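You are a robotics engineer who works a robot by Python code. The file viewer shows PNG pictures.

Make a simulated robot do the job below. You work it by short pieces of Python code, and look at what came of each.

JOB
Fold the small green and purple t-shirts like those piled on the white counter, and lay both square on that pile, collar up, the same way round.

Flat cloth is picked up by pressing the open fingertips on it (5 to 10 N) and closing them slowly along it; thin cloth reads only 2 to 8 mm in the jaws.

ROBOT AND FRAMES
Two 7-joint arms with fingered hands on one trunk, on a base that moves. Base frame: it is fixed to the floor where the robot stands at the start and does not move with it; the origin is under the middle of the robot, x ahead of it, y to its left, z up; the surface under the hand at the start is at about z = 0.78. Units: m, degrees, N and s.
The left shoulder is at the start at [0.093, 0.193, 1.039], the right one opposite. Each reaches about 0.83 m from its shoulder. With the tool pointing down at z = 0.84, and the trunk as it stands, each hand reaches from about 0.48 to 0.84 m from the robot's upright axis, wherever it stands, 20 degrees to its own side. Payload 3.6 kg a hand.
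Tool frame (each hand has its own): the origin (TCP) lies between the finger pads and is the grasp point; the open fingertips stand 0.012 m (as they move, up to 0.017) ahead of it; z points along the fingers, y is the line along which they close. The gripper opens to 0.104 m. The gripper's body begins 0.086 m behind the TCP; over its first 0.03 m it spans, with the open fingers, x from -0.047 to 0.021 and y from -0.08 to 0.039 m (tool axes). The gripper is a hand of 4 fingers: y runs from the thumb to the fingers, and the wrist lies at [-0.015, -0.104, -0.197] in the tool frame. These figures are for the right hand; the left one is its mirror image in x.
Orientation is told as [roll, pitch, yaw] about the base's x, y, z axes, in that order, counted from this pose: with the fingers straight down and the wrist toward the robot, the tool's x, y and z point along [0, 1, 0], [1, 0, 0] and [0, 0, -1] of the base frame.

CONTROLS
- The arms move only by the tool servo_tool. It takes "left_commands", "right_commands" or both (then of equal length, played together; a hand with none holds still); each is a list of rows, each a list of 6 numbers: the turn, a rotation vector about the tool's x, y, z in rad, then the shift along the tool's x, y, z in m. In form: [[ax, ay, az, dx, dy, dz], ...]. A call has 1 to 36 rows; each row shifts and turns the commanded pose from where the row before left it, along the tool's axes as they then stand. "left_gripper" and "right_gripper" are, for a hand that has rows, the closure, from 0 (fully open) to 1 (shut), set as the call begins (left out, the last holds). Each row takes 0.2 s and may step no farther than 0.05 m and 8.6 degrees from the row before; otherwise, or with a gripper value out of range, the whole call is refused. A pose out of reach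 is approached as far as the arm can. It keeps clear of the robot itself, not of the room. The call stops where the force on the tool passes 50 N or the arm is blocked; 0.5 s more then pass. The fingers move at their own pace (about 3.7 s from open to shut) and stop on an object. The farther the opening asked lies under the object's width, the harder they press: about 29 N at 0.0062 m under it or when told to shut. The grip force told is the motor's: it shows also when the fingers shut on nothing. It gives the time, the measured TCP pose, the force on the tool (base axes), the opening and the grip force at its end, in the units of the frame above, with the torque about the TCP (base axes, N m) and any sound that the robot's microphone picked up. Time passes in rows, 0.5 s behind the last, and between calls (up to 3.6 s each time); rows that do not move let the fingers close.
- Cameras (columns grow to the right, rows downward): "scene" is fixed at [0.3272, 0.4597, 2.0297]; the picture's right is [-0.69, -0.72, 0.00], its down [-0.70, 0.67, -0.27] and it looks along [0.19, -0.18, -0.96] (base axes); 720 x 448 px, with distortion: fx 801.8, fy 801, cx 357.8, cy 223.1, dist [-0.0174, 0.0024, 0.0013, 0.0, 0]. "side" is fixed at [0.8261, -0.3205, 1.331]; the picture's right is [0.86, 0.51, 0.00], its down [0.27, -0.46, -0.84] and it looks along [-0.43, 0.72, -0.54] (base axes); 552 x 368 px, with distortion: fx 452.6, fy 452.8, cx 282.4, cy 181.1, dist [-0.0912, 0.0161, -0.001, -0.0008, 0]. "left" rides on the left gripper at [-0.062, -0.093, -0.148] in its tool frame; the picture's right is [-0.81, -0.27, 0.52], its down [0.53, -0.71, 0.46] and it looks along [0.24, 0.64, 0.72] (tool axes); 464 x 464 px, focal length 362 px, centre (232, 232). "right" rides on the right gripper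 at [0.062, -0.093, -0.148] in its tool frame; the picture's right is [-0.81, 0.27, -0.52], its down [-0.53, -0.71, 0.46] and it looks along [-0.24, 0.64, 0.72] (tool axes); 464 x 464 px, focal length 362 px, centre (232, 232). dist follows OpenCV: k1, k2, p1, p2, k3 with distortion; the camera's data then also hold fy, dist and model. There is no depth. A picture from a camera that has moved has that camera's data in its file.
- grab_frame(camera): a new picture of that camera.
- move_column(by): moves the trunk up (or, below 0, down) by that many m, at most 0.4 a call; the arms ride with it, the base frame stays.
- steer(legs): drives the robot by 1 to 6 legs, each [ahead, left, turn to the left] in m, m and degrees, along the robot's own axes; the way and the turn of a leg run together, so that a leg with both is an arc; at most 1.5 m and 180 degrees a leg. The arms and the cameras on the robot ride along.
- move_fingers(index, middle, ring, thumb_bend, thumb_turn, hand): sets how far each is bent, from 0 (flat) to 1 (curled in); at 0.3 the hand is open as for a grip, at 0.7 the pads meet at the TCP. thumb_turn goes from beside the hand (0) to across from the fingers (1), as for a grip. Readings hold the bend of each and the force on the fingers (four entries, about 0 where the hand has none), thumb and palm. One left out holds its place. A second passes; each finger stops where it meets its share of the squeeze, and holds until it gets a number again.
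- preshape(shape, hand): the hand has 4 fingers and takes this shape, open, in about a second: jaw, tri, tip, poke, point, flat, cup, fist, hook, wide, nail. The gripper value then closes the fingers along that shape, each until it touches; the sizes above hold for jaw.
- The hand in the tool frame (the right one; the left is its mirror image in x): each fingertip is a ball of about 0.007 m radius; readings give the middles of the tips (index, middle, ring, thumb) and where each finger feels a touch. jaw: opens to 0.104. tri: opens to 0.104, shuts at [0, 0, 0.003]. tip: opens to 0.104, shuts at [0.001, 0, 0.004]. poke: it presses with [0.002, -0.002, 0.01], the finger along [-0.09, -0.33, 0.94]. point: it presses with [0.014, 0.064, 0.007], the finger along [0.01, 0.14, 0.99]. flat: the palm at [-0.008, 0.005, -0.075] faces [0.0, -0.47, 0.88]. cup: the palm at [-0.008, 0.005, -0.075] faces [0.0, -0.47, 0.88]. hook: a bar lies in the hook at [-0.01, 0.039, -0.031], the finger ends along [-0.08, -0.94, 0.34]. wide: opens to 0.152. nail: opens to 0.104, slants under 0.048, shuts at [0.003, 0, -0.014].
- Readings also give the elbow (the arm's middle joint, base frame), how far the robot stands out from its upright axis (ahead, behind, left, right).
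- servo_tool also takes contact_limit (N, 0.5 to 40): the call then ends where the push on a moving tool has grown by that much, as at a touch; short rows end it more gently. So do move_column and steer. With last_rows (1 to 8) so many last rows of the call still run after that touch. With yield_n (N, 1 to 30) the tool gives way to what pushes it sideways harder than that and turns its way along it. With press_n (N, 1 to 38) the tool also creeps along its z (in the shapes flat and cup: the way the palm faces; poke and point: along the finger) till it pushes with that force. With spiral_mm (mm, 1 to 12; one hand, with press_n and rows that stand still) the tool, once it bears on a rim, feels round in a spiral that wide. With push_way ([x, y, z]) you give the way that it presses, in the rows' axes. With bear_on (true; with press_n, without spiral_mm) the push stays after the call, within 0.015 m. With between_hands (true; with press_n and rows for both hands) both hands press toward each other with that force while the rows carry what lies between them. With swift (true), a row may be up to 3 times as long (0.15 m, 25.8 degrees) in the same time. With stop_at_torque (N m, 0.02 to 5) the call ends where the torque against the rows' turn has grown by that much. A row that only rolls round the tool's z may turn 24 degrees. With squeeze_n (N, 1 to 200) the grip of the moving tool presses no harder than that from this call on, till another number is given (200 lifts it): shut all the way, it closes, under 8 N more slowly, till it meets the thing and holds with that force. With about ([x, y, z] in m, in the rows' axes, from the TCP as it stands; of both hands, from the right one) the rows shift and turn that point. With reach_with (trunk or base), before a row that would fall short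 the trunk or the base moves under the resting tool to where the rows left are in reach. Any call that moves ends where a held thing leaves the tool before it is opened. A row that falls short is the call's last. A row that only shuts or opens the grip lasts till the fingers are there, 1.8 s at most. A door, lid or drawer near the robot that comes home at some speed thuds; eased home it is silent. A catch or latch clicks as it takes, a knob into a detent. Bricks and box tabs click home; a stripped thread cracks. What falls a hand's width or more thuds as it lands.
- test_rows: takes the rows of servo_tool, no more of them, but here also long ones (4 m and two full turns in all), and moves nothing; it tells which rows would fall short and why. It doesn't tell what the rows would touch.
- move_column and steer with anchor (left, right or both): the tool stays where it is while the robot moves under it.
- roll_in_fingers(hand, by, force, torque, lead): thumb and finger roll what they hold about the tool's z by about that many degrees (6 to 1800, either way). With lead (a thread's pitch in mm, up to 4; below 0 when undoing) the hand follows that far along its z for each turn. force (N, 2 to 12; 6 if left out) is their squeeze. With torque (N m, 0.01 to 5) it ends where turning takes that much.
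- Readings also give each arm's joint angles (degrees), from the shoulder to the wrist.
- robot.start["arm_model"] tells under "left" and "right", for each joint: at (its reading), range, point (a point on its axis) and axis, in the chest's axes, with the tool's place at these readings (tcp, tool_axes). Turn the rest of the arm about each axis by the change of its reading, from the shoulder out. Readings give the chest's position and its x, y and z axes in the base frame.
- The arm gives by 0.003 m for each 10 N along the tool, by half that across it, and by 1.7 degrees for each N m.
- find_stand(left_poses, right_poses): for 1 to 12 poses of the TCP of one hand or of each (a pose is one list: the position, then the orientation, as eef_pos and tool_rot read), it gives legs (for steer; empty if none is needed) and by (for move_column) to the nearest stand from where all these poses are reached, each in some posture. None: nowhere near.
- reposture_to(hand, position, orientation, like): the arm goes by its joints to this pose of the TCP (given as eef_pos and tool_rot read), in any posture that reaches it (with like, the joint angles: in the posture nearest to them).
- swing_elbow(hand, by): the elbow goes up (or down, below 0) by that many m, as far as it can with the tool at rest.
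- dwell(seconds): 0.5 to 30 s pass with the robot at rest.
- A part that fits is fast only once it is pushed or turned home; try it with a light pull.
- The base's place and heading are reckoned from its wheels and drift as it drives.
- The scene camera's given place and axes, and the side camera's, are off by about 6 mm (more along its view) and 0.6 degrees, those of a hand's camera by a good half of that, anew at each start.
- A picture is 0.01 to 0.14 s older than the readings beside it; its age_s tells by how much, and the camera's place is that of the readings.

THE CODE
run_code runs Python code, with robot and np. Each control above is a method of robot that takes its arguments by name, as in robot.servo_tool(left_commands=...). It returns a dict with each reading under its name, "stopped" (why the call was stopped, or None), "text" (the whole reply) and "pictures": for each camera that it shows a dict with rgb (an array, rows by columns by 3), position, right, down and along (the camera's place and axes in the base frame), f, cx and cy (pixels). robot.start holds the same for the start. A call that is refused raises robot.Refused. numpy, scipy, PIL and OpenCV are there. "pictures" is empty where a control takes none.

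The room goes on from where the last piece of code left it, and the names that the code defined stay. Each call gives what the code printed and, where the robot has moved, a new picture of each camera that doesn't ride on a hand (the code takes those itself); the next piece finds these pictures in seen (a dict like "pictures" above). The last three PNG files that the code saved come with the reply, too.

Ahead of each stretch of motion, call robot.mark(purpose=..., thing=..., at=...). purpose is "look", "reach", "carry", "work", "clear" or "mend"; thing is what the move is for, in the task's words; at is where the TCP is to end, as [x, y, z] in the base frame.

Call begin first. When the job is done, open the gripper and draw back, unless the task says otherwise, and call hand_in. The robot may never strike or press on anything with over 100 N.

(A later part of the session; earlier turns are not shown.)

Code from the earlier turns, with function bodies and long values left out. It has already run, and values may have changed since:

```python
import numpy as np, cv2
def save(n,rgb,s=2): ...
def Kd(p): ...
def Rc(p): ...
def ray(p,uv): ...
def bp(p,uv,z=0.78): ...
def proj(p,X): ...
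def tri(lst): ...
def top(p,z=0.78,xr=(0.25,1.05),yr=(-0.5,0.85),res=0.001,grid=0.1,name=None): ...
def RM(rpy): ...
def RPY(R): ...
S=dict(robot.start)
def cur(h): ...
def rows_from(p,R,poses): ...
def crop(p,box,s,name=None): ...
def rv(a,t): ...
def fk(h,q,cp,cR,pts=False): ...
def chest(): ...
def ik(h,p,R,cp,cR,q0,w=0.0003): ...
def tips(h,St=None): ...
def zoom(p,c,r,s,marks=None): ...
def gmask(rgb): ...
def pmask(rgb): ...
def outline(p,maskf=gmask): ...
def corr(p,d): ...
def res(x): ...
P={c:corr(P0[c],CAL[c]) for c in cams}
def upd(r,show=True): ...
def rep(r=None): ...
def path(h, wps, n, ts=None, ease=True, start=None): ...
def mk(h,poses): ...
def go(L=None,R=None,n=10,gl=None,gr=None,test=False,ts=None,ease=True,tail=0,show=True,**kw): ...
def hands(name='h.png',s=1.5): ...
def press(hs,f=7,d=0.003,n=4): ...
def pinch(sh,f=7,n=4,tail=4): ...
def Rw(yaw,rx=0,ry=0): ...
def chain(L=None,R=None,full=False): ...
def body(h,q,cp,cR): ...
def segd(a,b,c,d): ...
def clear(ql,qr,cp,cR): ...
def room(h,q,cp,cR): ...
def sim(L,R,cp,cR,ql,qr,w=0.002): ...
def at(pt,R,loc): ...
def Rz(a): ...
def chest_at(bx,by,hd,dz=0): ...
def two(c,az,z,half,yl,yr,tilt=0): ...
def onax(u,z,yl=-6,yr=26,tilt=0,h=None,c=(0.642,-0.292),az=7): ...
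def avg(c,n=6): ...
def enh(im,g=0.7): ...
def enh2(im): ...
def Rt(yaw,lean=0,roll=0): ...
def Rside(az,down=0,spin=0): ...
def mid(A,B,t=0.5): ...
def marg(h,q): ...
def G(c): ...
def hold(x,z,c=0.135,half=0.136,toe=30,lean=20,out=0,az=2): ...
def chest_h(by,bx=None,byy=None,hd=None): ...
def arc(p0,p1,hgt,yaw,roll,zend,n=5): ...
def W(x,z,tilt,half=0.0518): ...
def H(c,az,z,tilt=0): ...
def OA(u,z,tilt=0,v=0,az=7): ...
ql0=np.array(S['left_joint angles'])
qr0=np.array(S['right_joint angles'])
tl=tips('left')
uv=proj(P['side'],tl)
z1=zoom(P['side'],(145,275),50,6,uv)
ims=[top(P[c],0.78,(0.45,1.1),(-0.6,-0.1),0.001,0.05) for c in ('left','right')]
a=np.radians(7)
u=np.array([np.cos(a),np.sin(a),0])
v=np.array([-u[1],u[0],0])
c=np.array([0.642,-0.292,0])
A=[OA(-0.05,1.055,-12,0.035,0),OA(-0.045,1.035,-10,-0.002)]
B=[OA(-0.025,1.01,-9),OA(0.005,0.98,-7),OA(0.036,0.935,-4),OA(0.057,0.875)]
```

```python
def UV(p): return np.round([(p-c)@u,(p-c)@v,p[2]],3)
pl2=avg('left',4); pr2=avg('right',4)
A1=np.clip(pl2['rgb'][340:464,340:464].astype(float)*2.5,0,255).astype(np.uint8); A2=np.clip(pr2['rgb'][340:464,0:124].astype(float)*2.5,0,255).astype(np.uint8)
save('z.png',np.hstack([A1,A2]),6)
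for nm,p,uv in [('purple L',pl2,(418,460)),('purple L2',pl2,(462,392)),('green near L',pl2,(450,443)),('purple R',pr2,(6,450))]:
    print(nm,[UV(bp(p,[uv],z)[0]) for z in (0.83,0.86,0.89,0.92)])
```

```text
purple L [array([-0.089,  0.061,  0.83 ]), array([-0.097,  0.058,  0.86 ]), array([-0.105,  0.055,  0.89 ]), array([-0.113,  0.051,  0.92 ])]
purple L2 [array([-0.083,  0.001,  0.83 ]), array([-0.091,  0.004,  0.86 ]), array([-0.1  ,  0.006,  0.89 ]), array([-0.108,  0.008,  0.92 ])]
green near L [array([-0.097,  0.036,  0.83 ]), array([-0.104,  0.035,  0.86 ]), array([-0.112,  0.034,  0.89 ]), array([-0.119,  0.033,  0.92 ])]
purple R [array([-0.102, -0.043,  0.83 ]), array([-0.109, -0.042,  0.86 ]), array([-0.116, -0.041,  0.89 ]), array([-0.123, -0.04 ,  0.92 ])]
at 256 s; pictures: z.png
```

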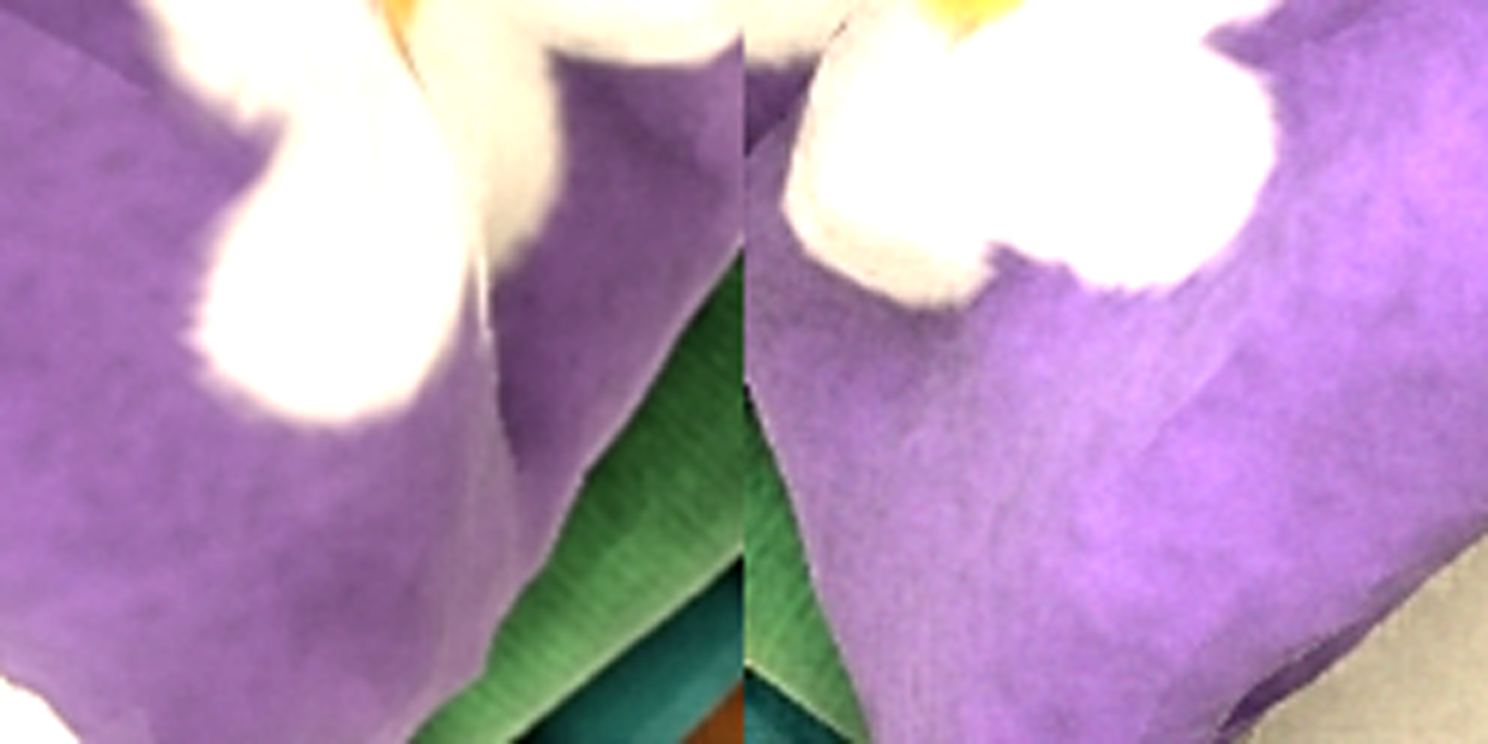

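```python
B=[OA(-0.032,1.017,-9,-0.002),OA(0.002,0.99,-7,-0.002),OA(0.034,0.947,-4,-0.002),OA(0.052,0.905,-1,-0.002),OA(0.058,0.872,0,-0.002)]
r=go([s[0] for s in B],[s[1] for s in B],n=15)
hands()
def pileview(cams_,z,name='t.png',res=0.0005):
    ims=[]
    for cc in cams_:
        im=top(P[cc],z,(0.49,0.81),(-0.44,-0.14),res,0.05)
        f=lambda p:(int((-0.14-p[1])/res),int((0.81-p[0])/res))
        cv2.polylines(im,[np.array([f(c+su*0.1075*u+sv*0.0875*v) for su,sv in((1,1),(1,-1),(-1,-1),(-1,1))])],True,(0,255,255),1)
        ims.append(im)
    save(name,np.hstack(ims),1)
pileview(('scene','left','right'),0.875)
```

```text
t 259.6 stopped None base [0.1144, 0.0968, -21.4] out [0.77, 0.27, 0.26, 0.39] chest [0.1704, 0.0777, 1.1455]
  left [0.694, -0.2322, 0.8728] [0.1, 0.1, -14.1] F [0.3, -0.9, 0.6] op 0.0 gf 28.4 ff [0.1, 0.1, 0.0, 0.1, 0.1, 0.0] elb [0.5191, 0.086, 1.09] q [111.9, -5.3, -88.3, 53.4, 46.6, -73.4, 72.3]
  right [0.707, -0.341, 0.8729] [0.1, -0.1, 25.7] F [0.0, 1.1, 0.5] op 0.0 gf 29.0 ff [0.0, 0.1, 0.1, 0.0, 0.1, 0.0] elb [0.343, -0.314, 1.07] q [104.8, 25.1, -60.2, 38.7, 87.7, -64.0, -42.9]
at 260 s; pictures: scene, side, h.png, t.png
```

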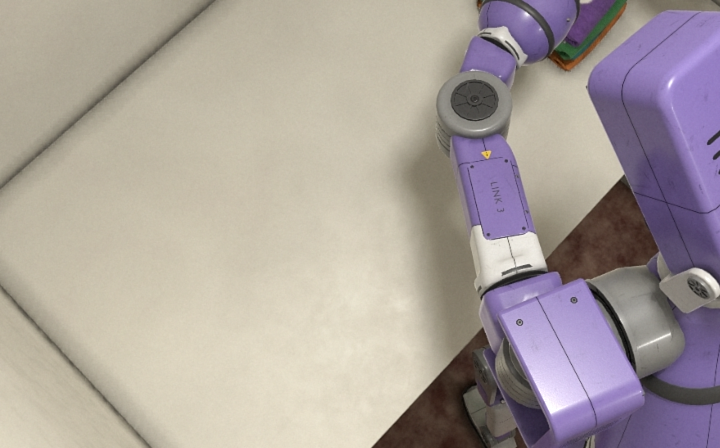

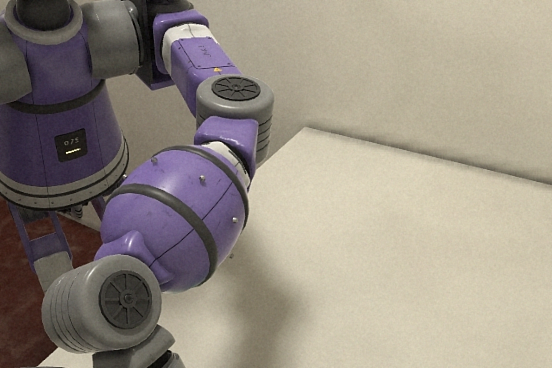

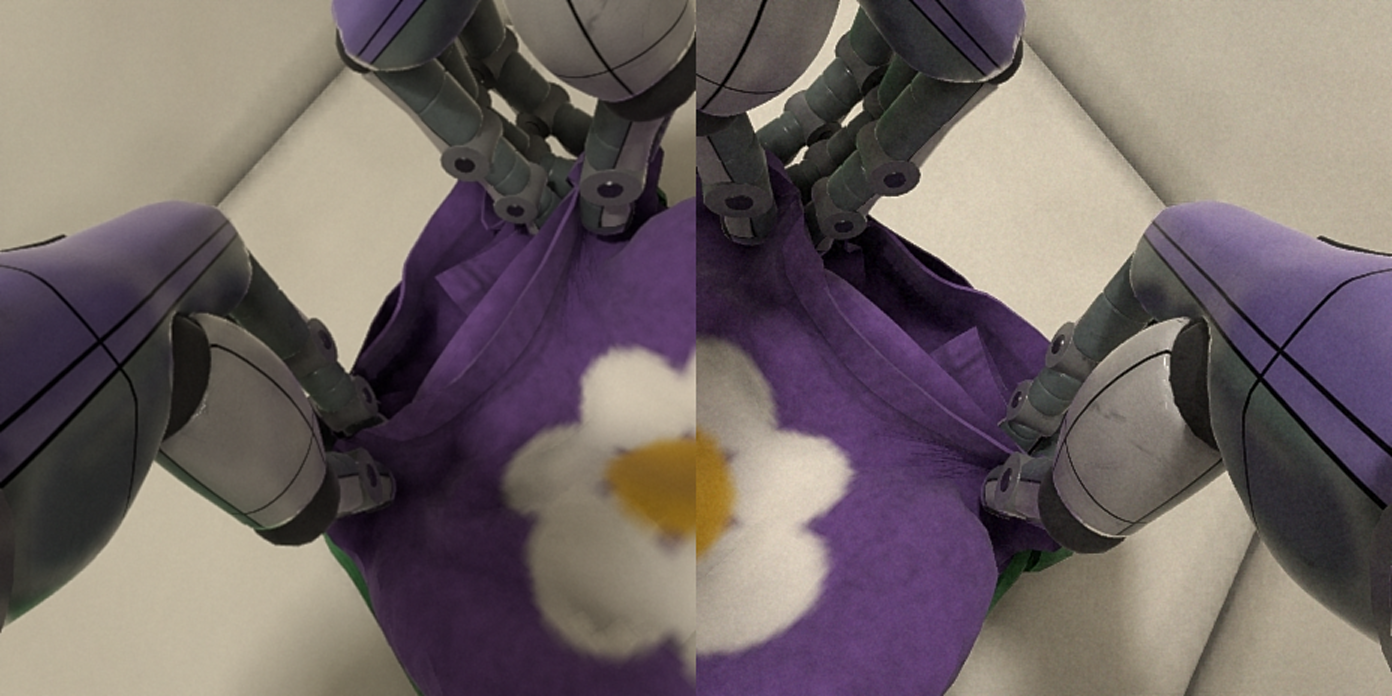

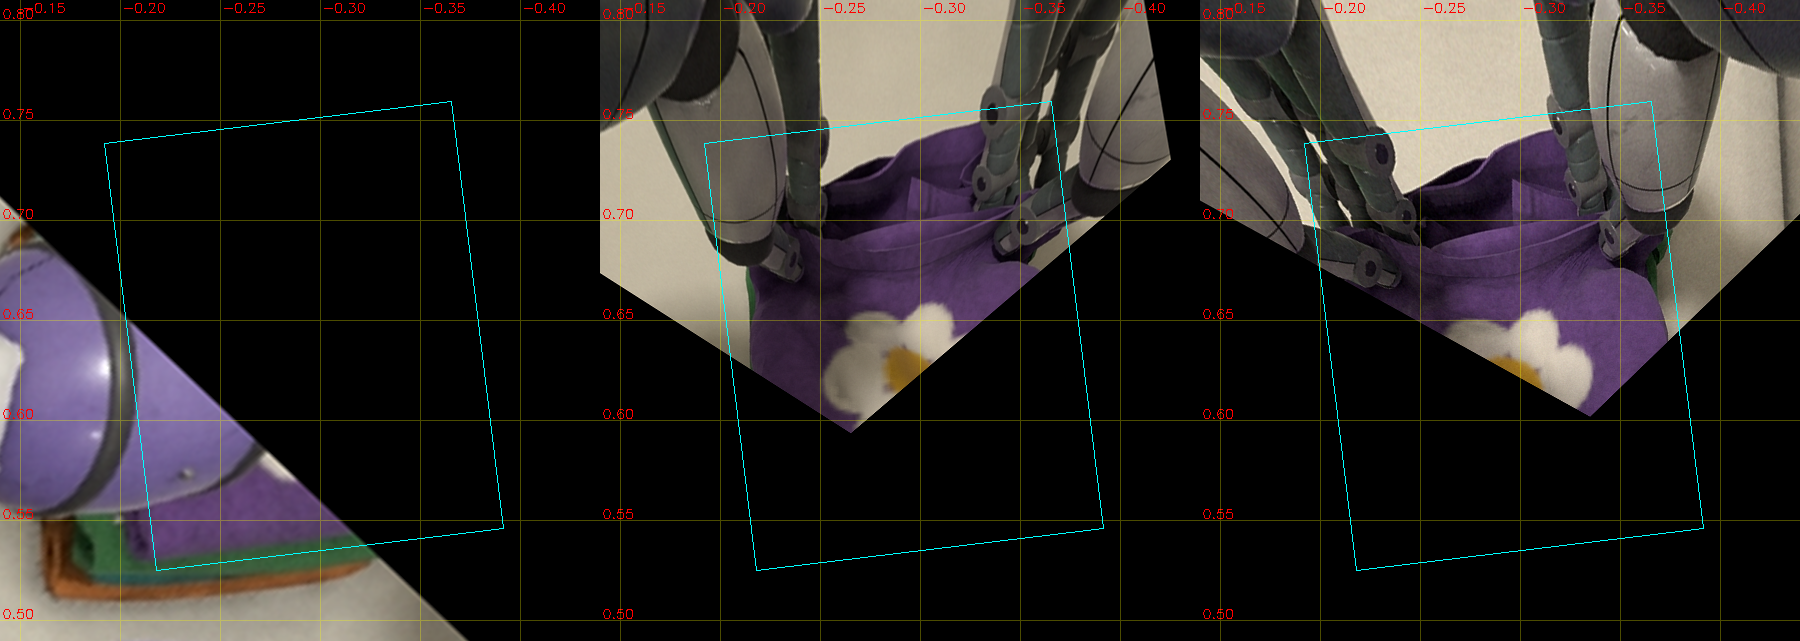

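```python
robot.mark(purpose='clear',thing='purple t-shirt',at=OA(0.06,0.95)[0][0].tolist())
B=[OA(0.069,0.870,0,-0.002),OA(0.070,0.872,0,-0.002),OA(0.071,0.905,0,-0.002),OA(0.05,0.96,0,-0.002)]
r=go([s[0] for s in B],[s[1] for s in B],n=13,ts=[4.5,6,9,13],ease=False,gl=0.61,gr=0.61)
hands(); pileview(('scene','left','right'),0.88)
```

```text
t 262.9 stopped None base [0.1143, 0.0968, -21.4] out [0.77, 0.27, 0.26, 0.4] chest [0.1704, 0.0776, 1.1447]
  left [0.6844, -0.2333, 0.96] [0.1, 0.0, -14.1] F [-0.1, 0.1, -0.3] op 0.0406 gf 0.0 ff [0.0, 0.1, 0.0, 0.0, 0.0, 0.0] elb [0.525, 0.088, 1.136] q [120.2, -4.5, -84.3, 57.6, 51.9, -81.6, 70.4]
  right [0.6984, -0.3422, 0.9598] [0.0, 0.0, 25.7] F [-0.1, -0.3, -0.4] op 0.0422 gf 0.0 ff [0.1, 0.0, 0.1, 0.0, 0.0, 0.0] elb [0.334, -0.332, 1.109] q [112.7, 29.1, -62.5, 45.9, 89.2, -71.0, -35.6]
at 263 s; pictures: scene, side, h.png, t.png
```

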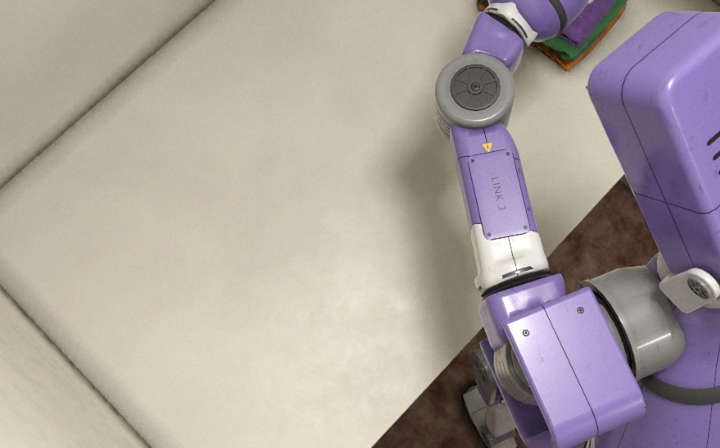

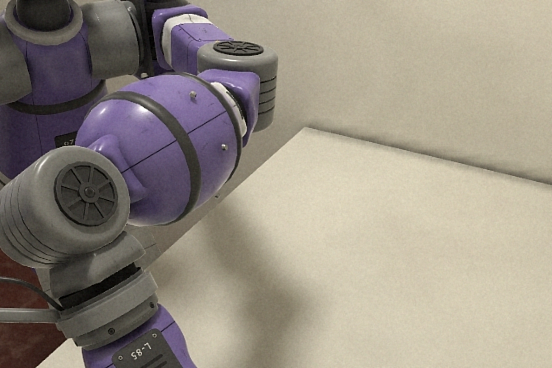

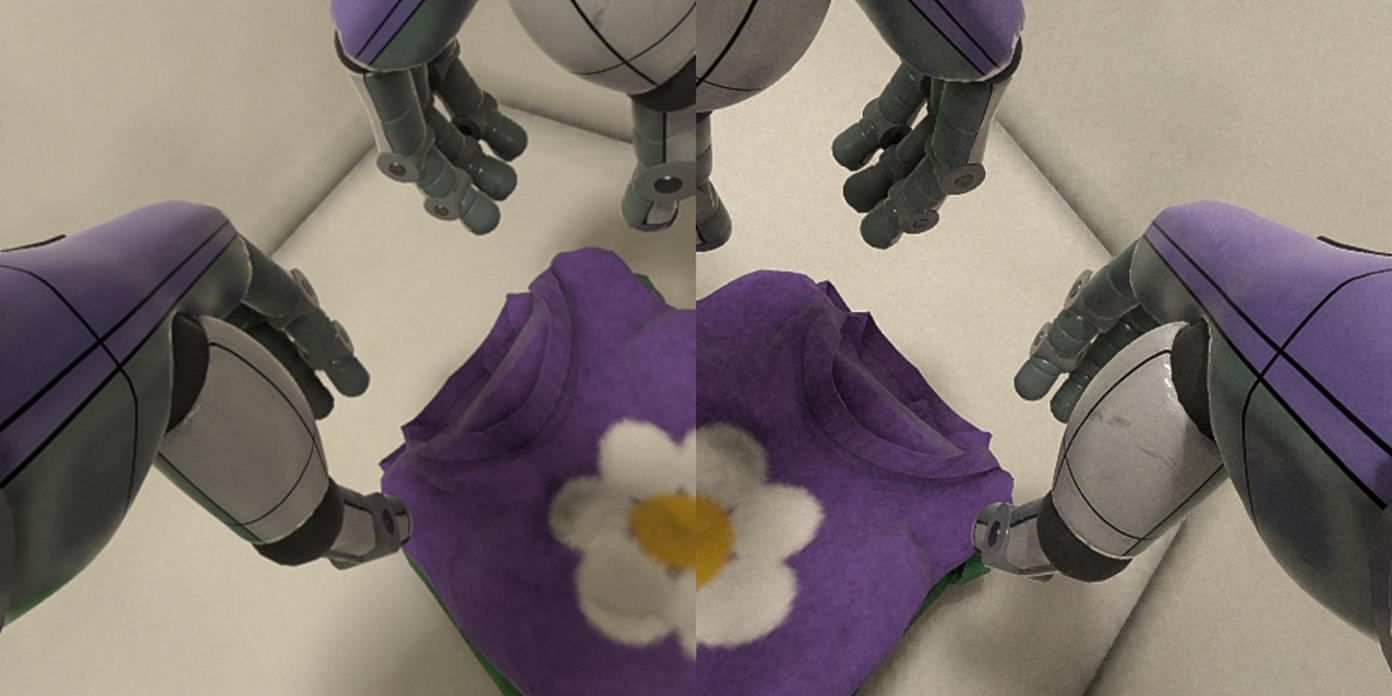

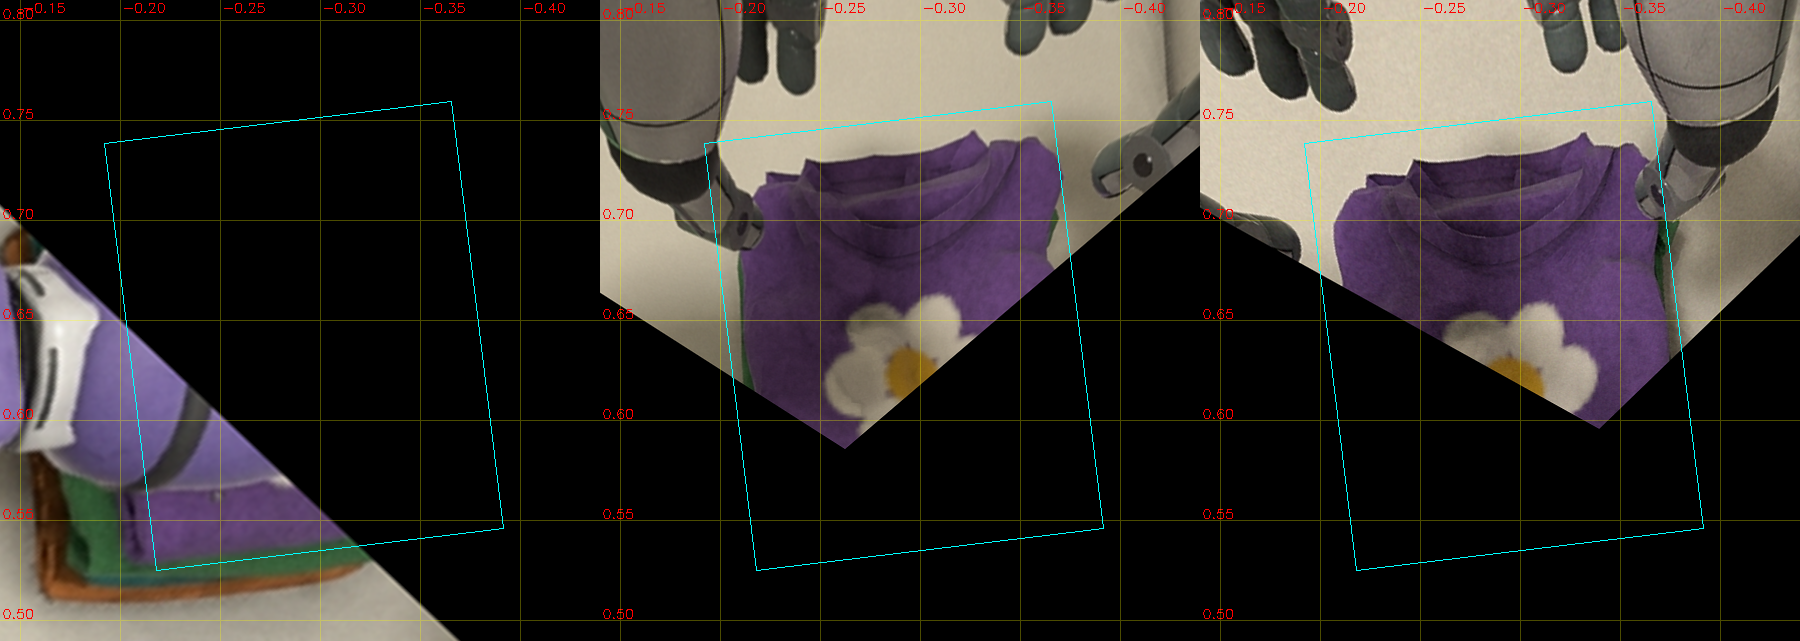

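```python
pl2=avg('left',4); pr2=avg('right',4)
# dense stereo by plane sweep
res=0.001; xr=(0.56,0.76); yr=(-0.39,-0.19)
zs=np.arange(0.84,0.95,0.002); cost=[]
def gray(im): 
    g=cv2.cvtColor(im,cv2.COLOR_RGB2GRAY).astype(np.float32); g=np.log(g+5); return cv2.GaussianBlur(g,(0,0),0.8)-cv2.GaussianBlur(g,(0,0),5)
for z in zs:
    a_=gray(top(pl2,z,xr,yr,res,0)); b_=gray(top(pr2,z,xr,yr,res,0)); k=lambda x: cv2.GaussianBlur(x,(0,0),7)
    cost.append(k(a_*b_)/np.sqrt(k(a_*a_)*k(b_*b_)+1e-12))
cost=np.array(cost); Zm=zs[cost.argmax(0)]; Cm=cost.max(0)
np.set_printoptions(linewidth=200)
print('y',np.round(yr[1]-np.arange(10,200,15)*res,3))
for r_ in range(20,170,15): print(round(xr[1]-r_*res,3),[int(Zm[r_,c_]*1000) if Cm[r_,c_]>0.6 else 0 for c_ in range(10,200,15)])
```

```text
y [-0.2   -0.215 -0.23  -0.245 -0.26  -0.275 -0.29  -0.305 -0.32  -0.335 -0.35  -0.365 -0.38 ]
0.74 [0, 0, 878, 868, 882, 900, 892, 878, 0, 0, 0, 0, 0]
0.725 [0, 0, 884, 872, 876, 916, 898, 886, 0, 0, 0, 0, 0]
0.71 [0, 0, 884, 0, 892, 910, 948, 856, 858, 864, 0, 0, 0]
0.695 [0, 0, 0, 0, 948, 926, 934, 0, 858, 872, 0, 0, 0]
0.68 [0, 0, 0, 0, 906, 946, 948, 0, 0, 0, 0, 0, 0]
0.665 [0, 0, 0, 0, 0, 910, 0, 0, 0, 0, 0, 0, 0]
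0.65 [0, 0, 0, 0, 0, 0, 0, 0, 0, 0, 0, 0, 0]
0.635 [0, 0, 0, 0, 0, 0, 0, 0, 0, 0, 0, 0, 0]
0.62 [0, 0, 0, 0, 0, 0, 0, 0, 0, 0, 0, 0, 0]
0.605 [0, 0, 0, 0, 0, 0, 0, 0, 0, 0, 0, 0, 0]
at 263 s; pictures: none, as the robot has not moved
```

```python
save('z.png',np.hstack([zoom({'rgb':np.clip(pl2['rgb']*1.6,0,255).astype(np.uint8)},(354,310),110,4),zoom({'rgb':np.clip(pr2['rgb']*1.6,0,255).astype(np.uint8)},(110,310),110,4)]),1)
```

```text
at 263 s; pictures: z.png
```

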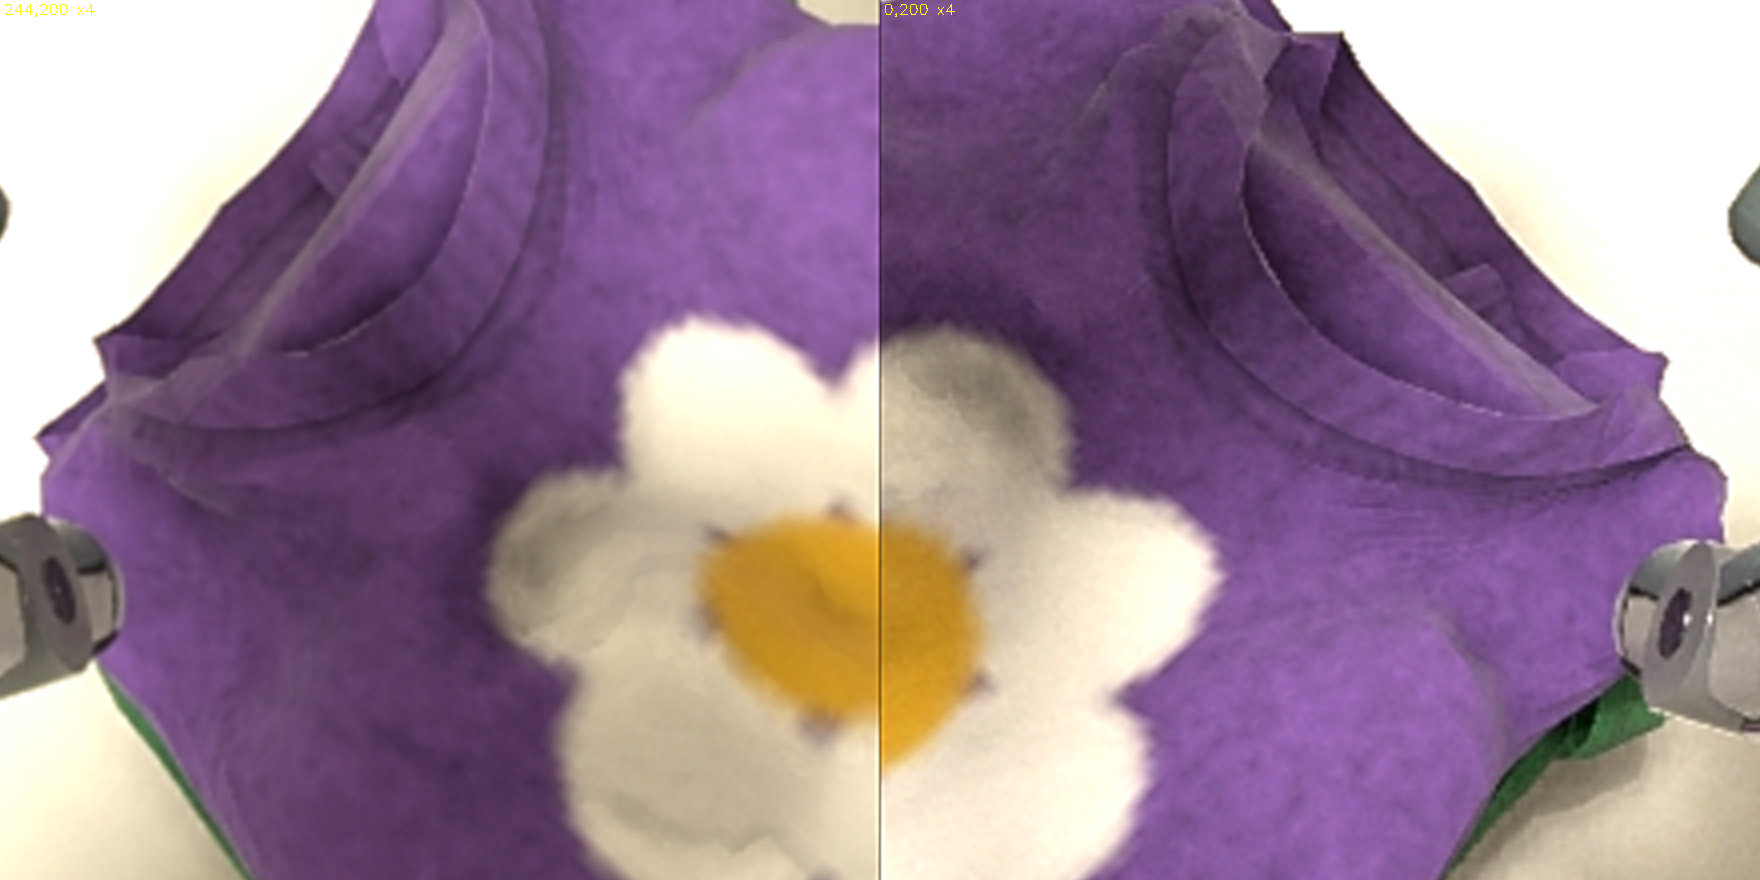

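```python
Lp_=lambda x,y:(244+(x-1.5)/4,200+(y-1.5)/4); Rp_=lambda x,y:((x-880-1.5)/4,200+(y-1.5)/4)
for nm,a_,b_ in [('dot top',(712,535),(972,562)),('dot right-top',(840,510),(980,683)),('notch top',(620,475),(1065,490)),('notch rt',(835,392),(1115,695)),('flap corner',(308,160),(1492,266)),('hem corner L',(97,340),(1341,35))]:
    p,e=tri([(pl2,Lp_(*a_)),(pr2,Rp_(*b_))]); print(nm,UV(p),np.round(e,1).tolist())
print(robot.start['text'][:100])
```

```text
dot top [-0.007 -0.001  0.879] [[4.7, 2.8], [3.8, -3.8]]
dot right-top [-0.015 -0.015  0.876] [[4.7, 2.7], [3.7, -3.8]]
notch top [ 0.009 -0.001  0.875] [[3.7, 2.3], [3.0, -3.1]]
notch rt [-0.005 -0.028  0.875] [[3.7, 2.0], [2.8, -3.1]]
flap corner [ 0.097 -0.016  0.859] [[1.2, 0.7], [0.9, -1.0]]
hem corner L [0.104 0.038 0.864] [[0.4, 0.2], [0.3, -0.3]]
clock: 0.0
left_eef_pos: [0.4492, 0.3475, 1.0169]
left_tool_rot: [0.0, -0.1, 0.1]
left_contact_force
at 263 s; pictures: none, as the robot has not moved
```

```python
ql0=np.array(S['left_joint angles']); qr0=np.array(S['right_joint angles'])
loc=np.array([0.010,0.058,-0.047])
def PAT(uu,vv,z,yaw=-75,pit=-28):
    Rm=RM([0,pit,yaw]); pt=c+uu*u+vv*v+[0,0,z]; return (pt-Rm@loc,Rm)
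Ls=[((0.62,-0.17,0.99),RM([0,-10,-35])),PAT(-0.08,0.17,0.99,-70,-15),PAT(-0.078,0.0,0.93),PAT(-0.078,0.0,0.865),PAT(0.0,0.0,0.865),PAT(0.06,0,0.86)]
Rs=[((0.66,-0.33,1.01),Rw(18)),((0.60,-0.32,1.07),Rw(5,0,-10))]; Rs+=Rs[-1:]*4
print([np.round(l[0],3) for l in Ls])
sim(Ls,Rs,*chest(),ql0,qr0); print(chain(Ls,Rs))
# what the left camera would see from the second pose
def cam_at(h,p,Rm):
    q=dict(P[h]); p0,R0=cur(h); D=Rm@R0.T
    q['position']=np.array(p)+D@(np.array(q['position'])-p0)
    for k in ('right','down','along'): q[k]=D@np.array(q[k])
    return q
cor=np.array([c+su*0.1075*u+sv*0.0875*v+[0,0,z] for su in(-1,1) for sv in(-1,1) for z in (0.78,0.88)])
print(proj(cam_at('left',*Ls[1]),cor).round())
print(proj(cam_at('right',Rs[1][0],Rs[1][1]),cor).round())
```

```text
[array([ 0.62, -0.17,  0.99]), array([ 0.517, -0.095,  0.93 ]), array([ 0.547, -0.276,  0.861]), array([ 0.547, -0.276,  0.796]), array([ 0.625, -0.266,  0.796]), array([ 0.684, -0.259,  0.791])]
0 0 [120  18 -84 103  46 -81  72] [114  40 -63  69  85 -73 -14] [0.114 4.    4.   ] (np.float64(0.26), np.float64(0.377)) (np.float64(0.28), np.float64(0.06))
0 0 [112  41 -90 131  41 -54  55] [112  56 -58  99  77 -70  14] [0.206 4.    6.   ] (np.float64(0.198), np.float64(0.308)) (np.float64(0.292), np.float64(0.054))
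0 0 [ 97  15 -89  93  21 -33  52] [112  56 -58  99  77 -70  14] [0.11 4.   5.  ] (np.float64(0.123), np.float64(0.377)) (np.float64(0.292), np.float64(0.054))
0 0 [ 89  13 -88  86  13 -27  52] [112  56 -58  99  77 -70  14] [0.165 4.    5.   ] (np.float64(0.058), np.float64(0.377)) (np.float64(0.292), np.float64(0.054))
0 0 [ 99  13 -97  72  24 -12  53] [112  56 -58  99  77 -70  14] [0.165 4.    5.   ] (np.float64(0.058), np.float64(0.377)) (np.float64(0.292), np.float64(0.054))
0 0 [ 106    8 -110   56   28    3   60] [112  56 -58  99  77 -70  14] [0.187 4.    5.   ] (np.float64(0.053), np.float64(0.377)) (np.float64(0.292), np.float64(0.054))
ok
[[313. 173.]
 [275. 112.]
 [334. 276.]
 [282. 207.]
 [187. 236.]
 [142. 193.]
 [167. 336.]
 [104. 292.]]
[[  91.  529.]
 [ 136.  520.]
 [-117.  465.]
 [-118.  436.]
 [ 160.  330.]
 [ 198.  296.]
 [  37.  267.]
 [  60.  219.]]
at 263 s; pictures: scene, side
```

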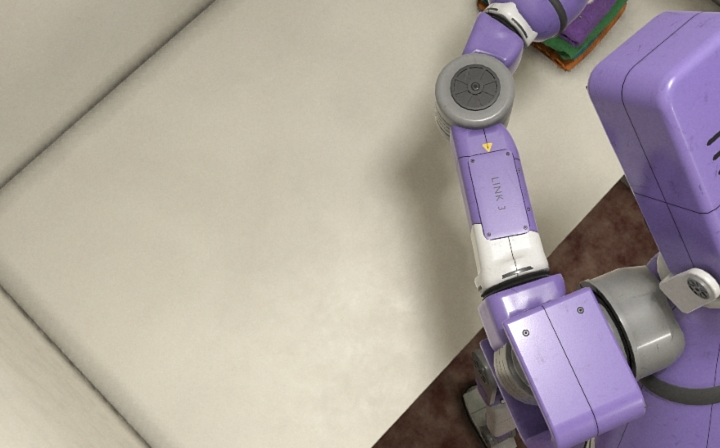

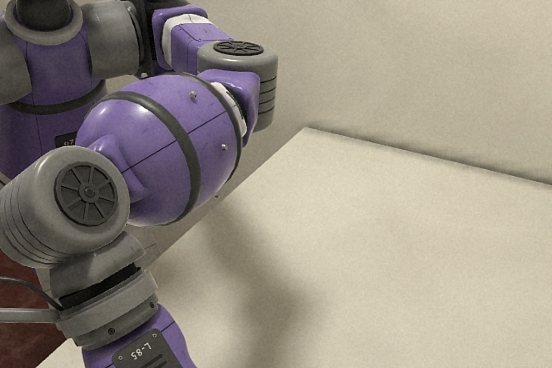

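```python
for p,o in [((0.56,-0.08,0.93),[0,-10,-60]),((0.56,-0.08,0.93),[0,-10,-50]),((0.55,-0.10,0.94),[0,-8,-45]),((0.58,-0.08,0.92),[0,-5,-65])]:
    print('L',p,o,proj(cam_at('left',p,RM(o)),cor).round().astype(int).tolist())
for p,o in [((0.52,-0.34,1.03),[0,0,0]),((0.52,-0.35,1.03),[0,5,-5]),((0.54,-0.35,1.04),[0,10,0]),((0.54,-0.33,1.04),[0,8,-15])]:
    print('R',p,o,proj(cam_at('right',p,RM(o)),cor).round().astype(int).tolist())
    sim([((0.56,-0.08,0.93),[0,-10,-55])],[(p,o)],*chest(),ql0,qr0)
```

```text
L (0.56, -0.08, 0.93) [0, -10, -60] [[376, 119], [345, 44], [394, 236], [355, 159], [229, 178], [186, 128], [206, 279], [148, 232]]
L (0.56, -0.08, 0.93) [0, -10, -50] [[427, 107], [402, 22], [424, 240], [389, 158], [263, 154], [223, 100], [227, 257], [173, 206]]
L (0.55, -0.1, 0.94) [0, -8, -45] [[438, 117], [416, 32], [418, 264], [384, 189], [268, 151], [229, 97], [226, 257], [172, 210]]
L (0.58, -0.08, 0.92) [0, -5, -65] [[356, 94], [325, 16], [390, 210], [355, 130], [207, 165], [160, 114], [195, 271], [132, 225]]
R (0.52, -0.34, 1.03) [0, 0, 0] [[152, 375], [192, 357], [-18, 317], [-15, 278], [197, 225], [233, 188], [80, 165], [100, 112]]
0 0 [113  40 -87 128  43 -66  62] [109  66 -59 108  80 -76  19] [0.224 4.    5.   ] (np.float64(0.2), np.float64(0.317)) (np.float64(0.291), np.float64(0.044))
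R (0.52, -0.35, 1.03) [0, 5, -5] [[153, 348], [189, 333], [-20, 303], [-26, 270], [191, 196], [225, 158], [66, 140], [79, 84]]
0 0 [113  40 -87 128  43 -66  62] [112  63 -60 104  79 -83  22] [0.234 4.    5.   ] (np.float64(0.2), np.float64(0.317)) (np.float64(0.294), np.float64(0.046))
R (0.54, -0.35, 1.04) [0, 10, 0] [[152, 351], [183, 345], [-9, 293], [-20, 268], [207, 200], [241, 167], [87, 137], [100, 86]]
0 0 [113  40 -87 128  43 -66  62] [116  56 -62  93  82 -88  14] [0.232 4.    5.   ] (np.float64(0.2), np.float64(0.317)) (np.float64(0.304), np.float64(0.053))
R (0.54, -0.33, 1.04) [0, 8, -15] [[167, 352], [202, 343], [-8, 341], [-16, 326], [180, 191], [211, 154], [42, 155], [48, 101]]
0 0 [113  40 -87 128  43 -66  62] [115  55 -61 102  74 -91  35] [0.209 4.    6.   ] (np.float64(0.2), np.float64(0.317)) (np.float64(0.299), np.float64(0.054))
at 263 s; pictures: none, as the robot has not moved
```

```python
robot.mark(purpose='clear',thing='purple t-shirt',at=[0.56,-0.08,0.935])
r=go([((0.63,-0.165,0.965),RM([0,-4,-32])),((0.56,-0.08,0.935),RM([0,-10,-57]))],[((0.62,-0.338,1.01),RM([0,3,12])),((0.53,-0.335,1.05),RM([0,6,-5]))],n=12)
hands(); pileview(('scene','left','right'),0.88)
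```

```text
t 265.8 stopped None base [0.1144, 0.0968, -21.4] out [0.61, 0.27, 0.44, 0.52] chest [0.1707, 0.0775, 1.1443]
  left [0.5601, -0.0799, 0.9343] [-0.2, -9.9, -57.2] F [-0.2, 0.3, -0.1] op 0.0406 gf 0.1 ff [0.0, 0.0, 0.1, 0.1, 0.0, 0.0] elb [0.559, 0.327, 1.103] q [113.1, 40.7, -86.8, 127.3, 45.7, -63.9, 59.3]
  right [0.5304, -0.3343, 1.0494] [-0.3, 5.8, -5.3] F [0.0, 0.3, -0.2] op 0.0422 gf 0.0 ff [0.1, 0.0, 0.0, 0.1, 0.1, 0.1] elb [0.192, -0.412, 1.137] q [117.4, 59.5, -62.9, 102.6, 79.8, -86.1, 24.8]
at 266 s; pictures: scene, side, h.png, t.png
```

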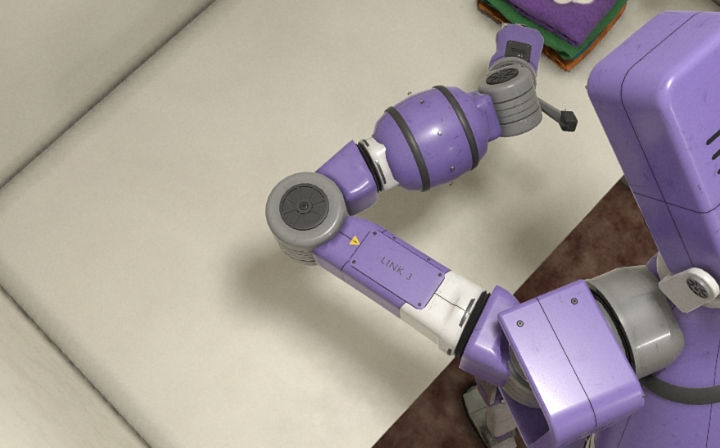

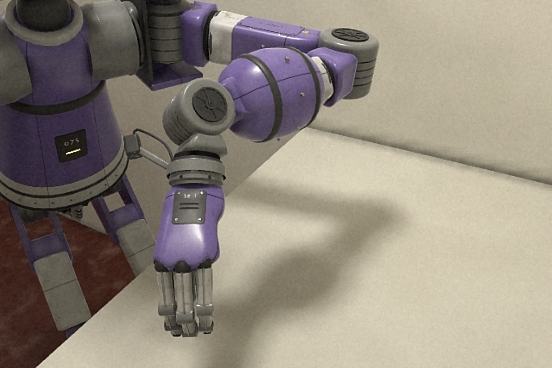

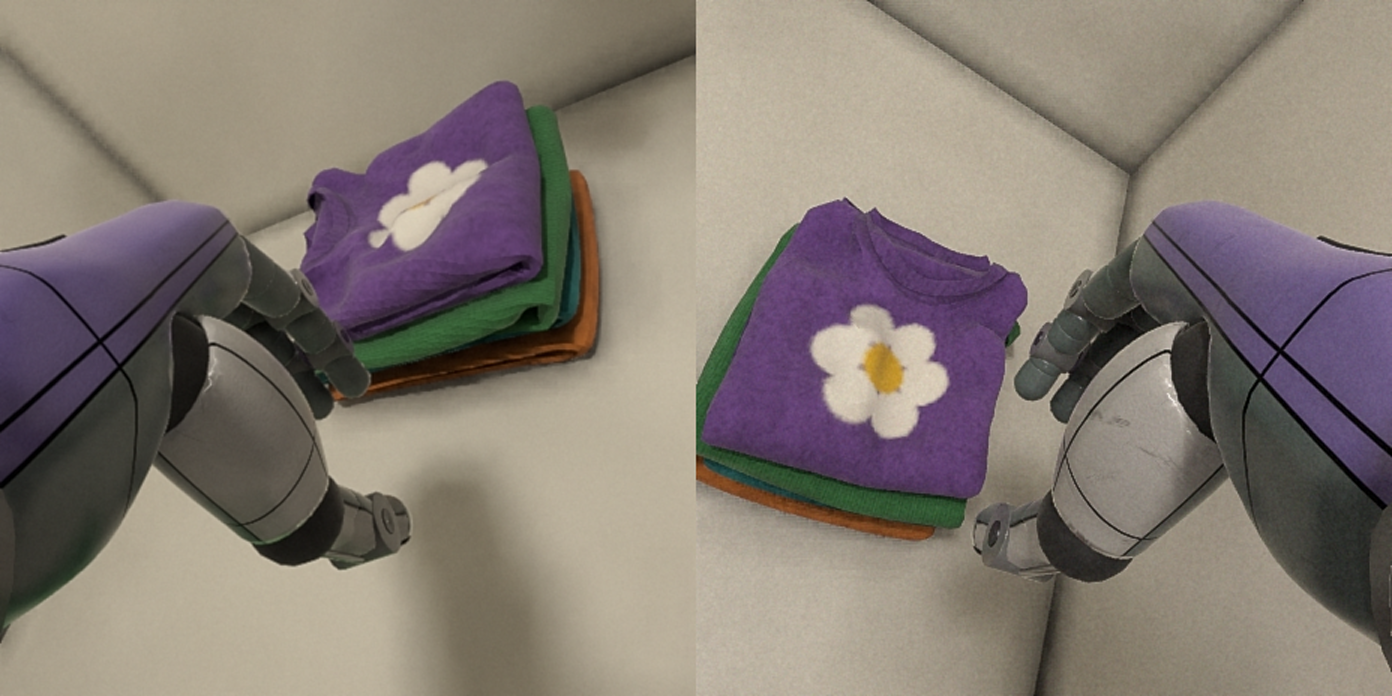

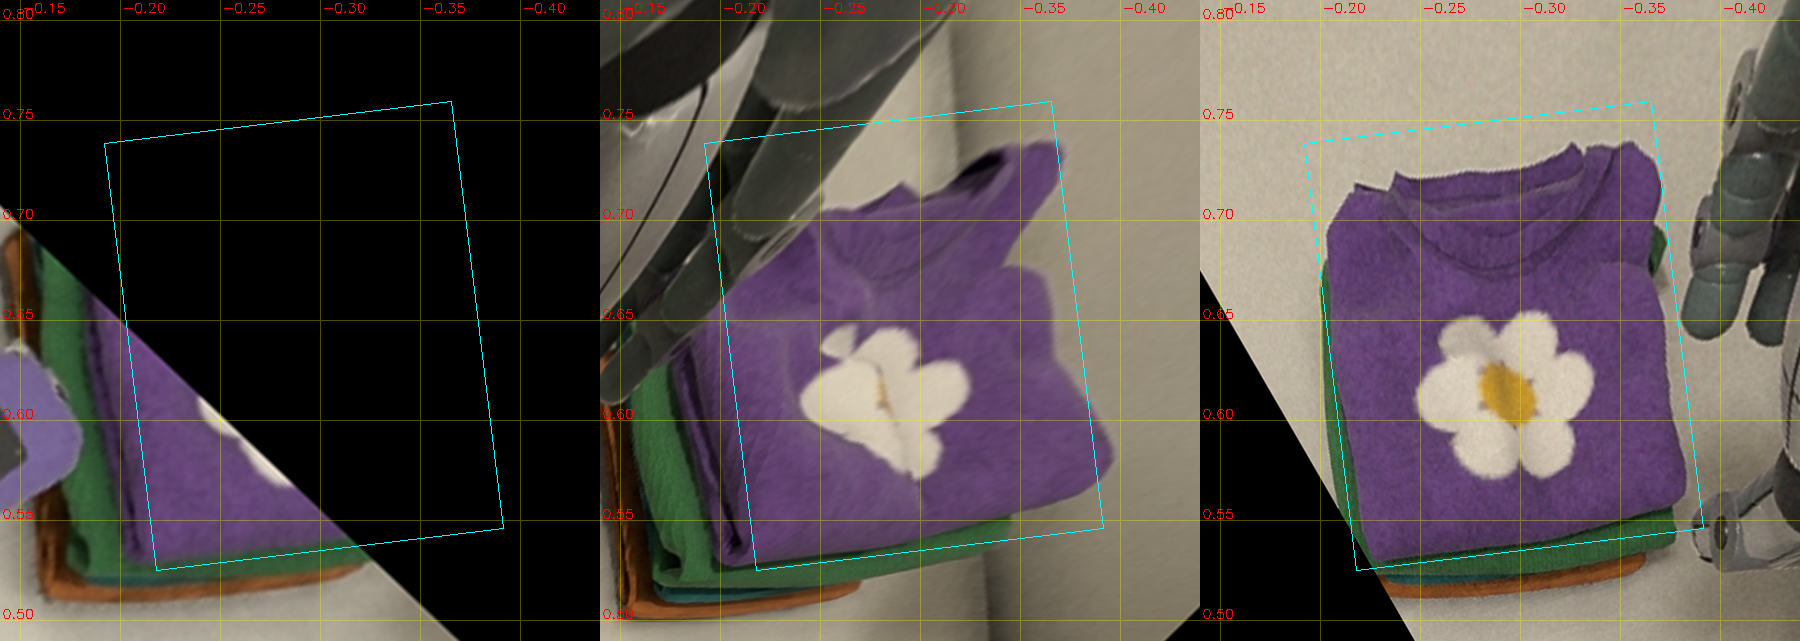

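```python
pl3=avg('left',6); pr3=avg('right',6)
br=lambda p:{'rgb':np.clip(p['rgb']*1.5,0,255).astype(np.uint8)}
save('z1.png',zoom(br(pl3),(295,160),120,5),1); save('z2.png',zoom(br(pr3),(120,245),120,5),1)
```

```text
at 266 s; pictures: z1.png, z2.png
```

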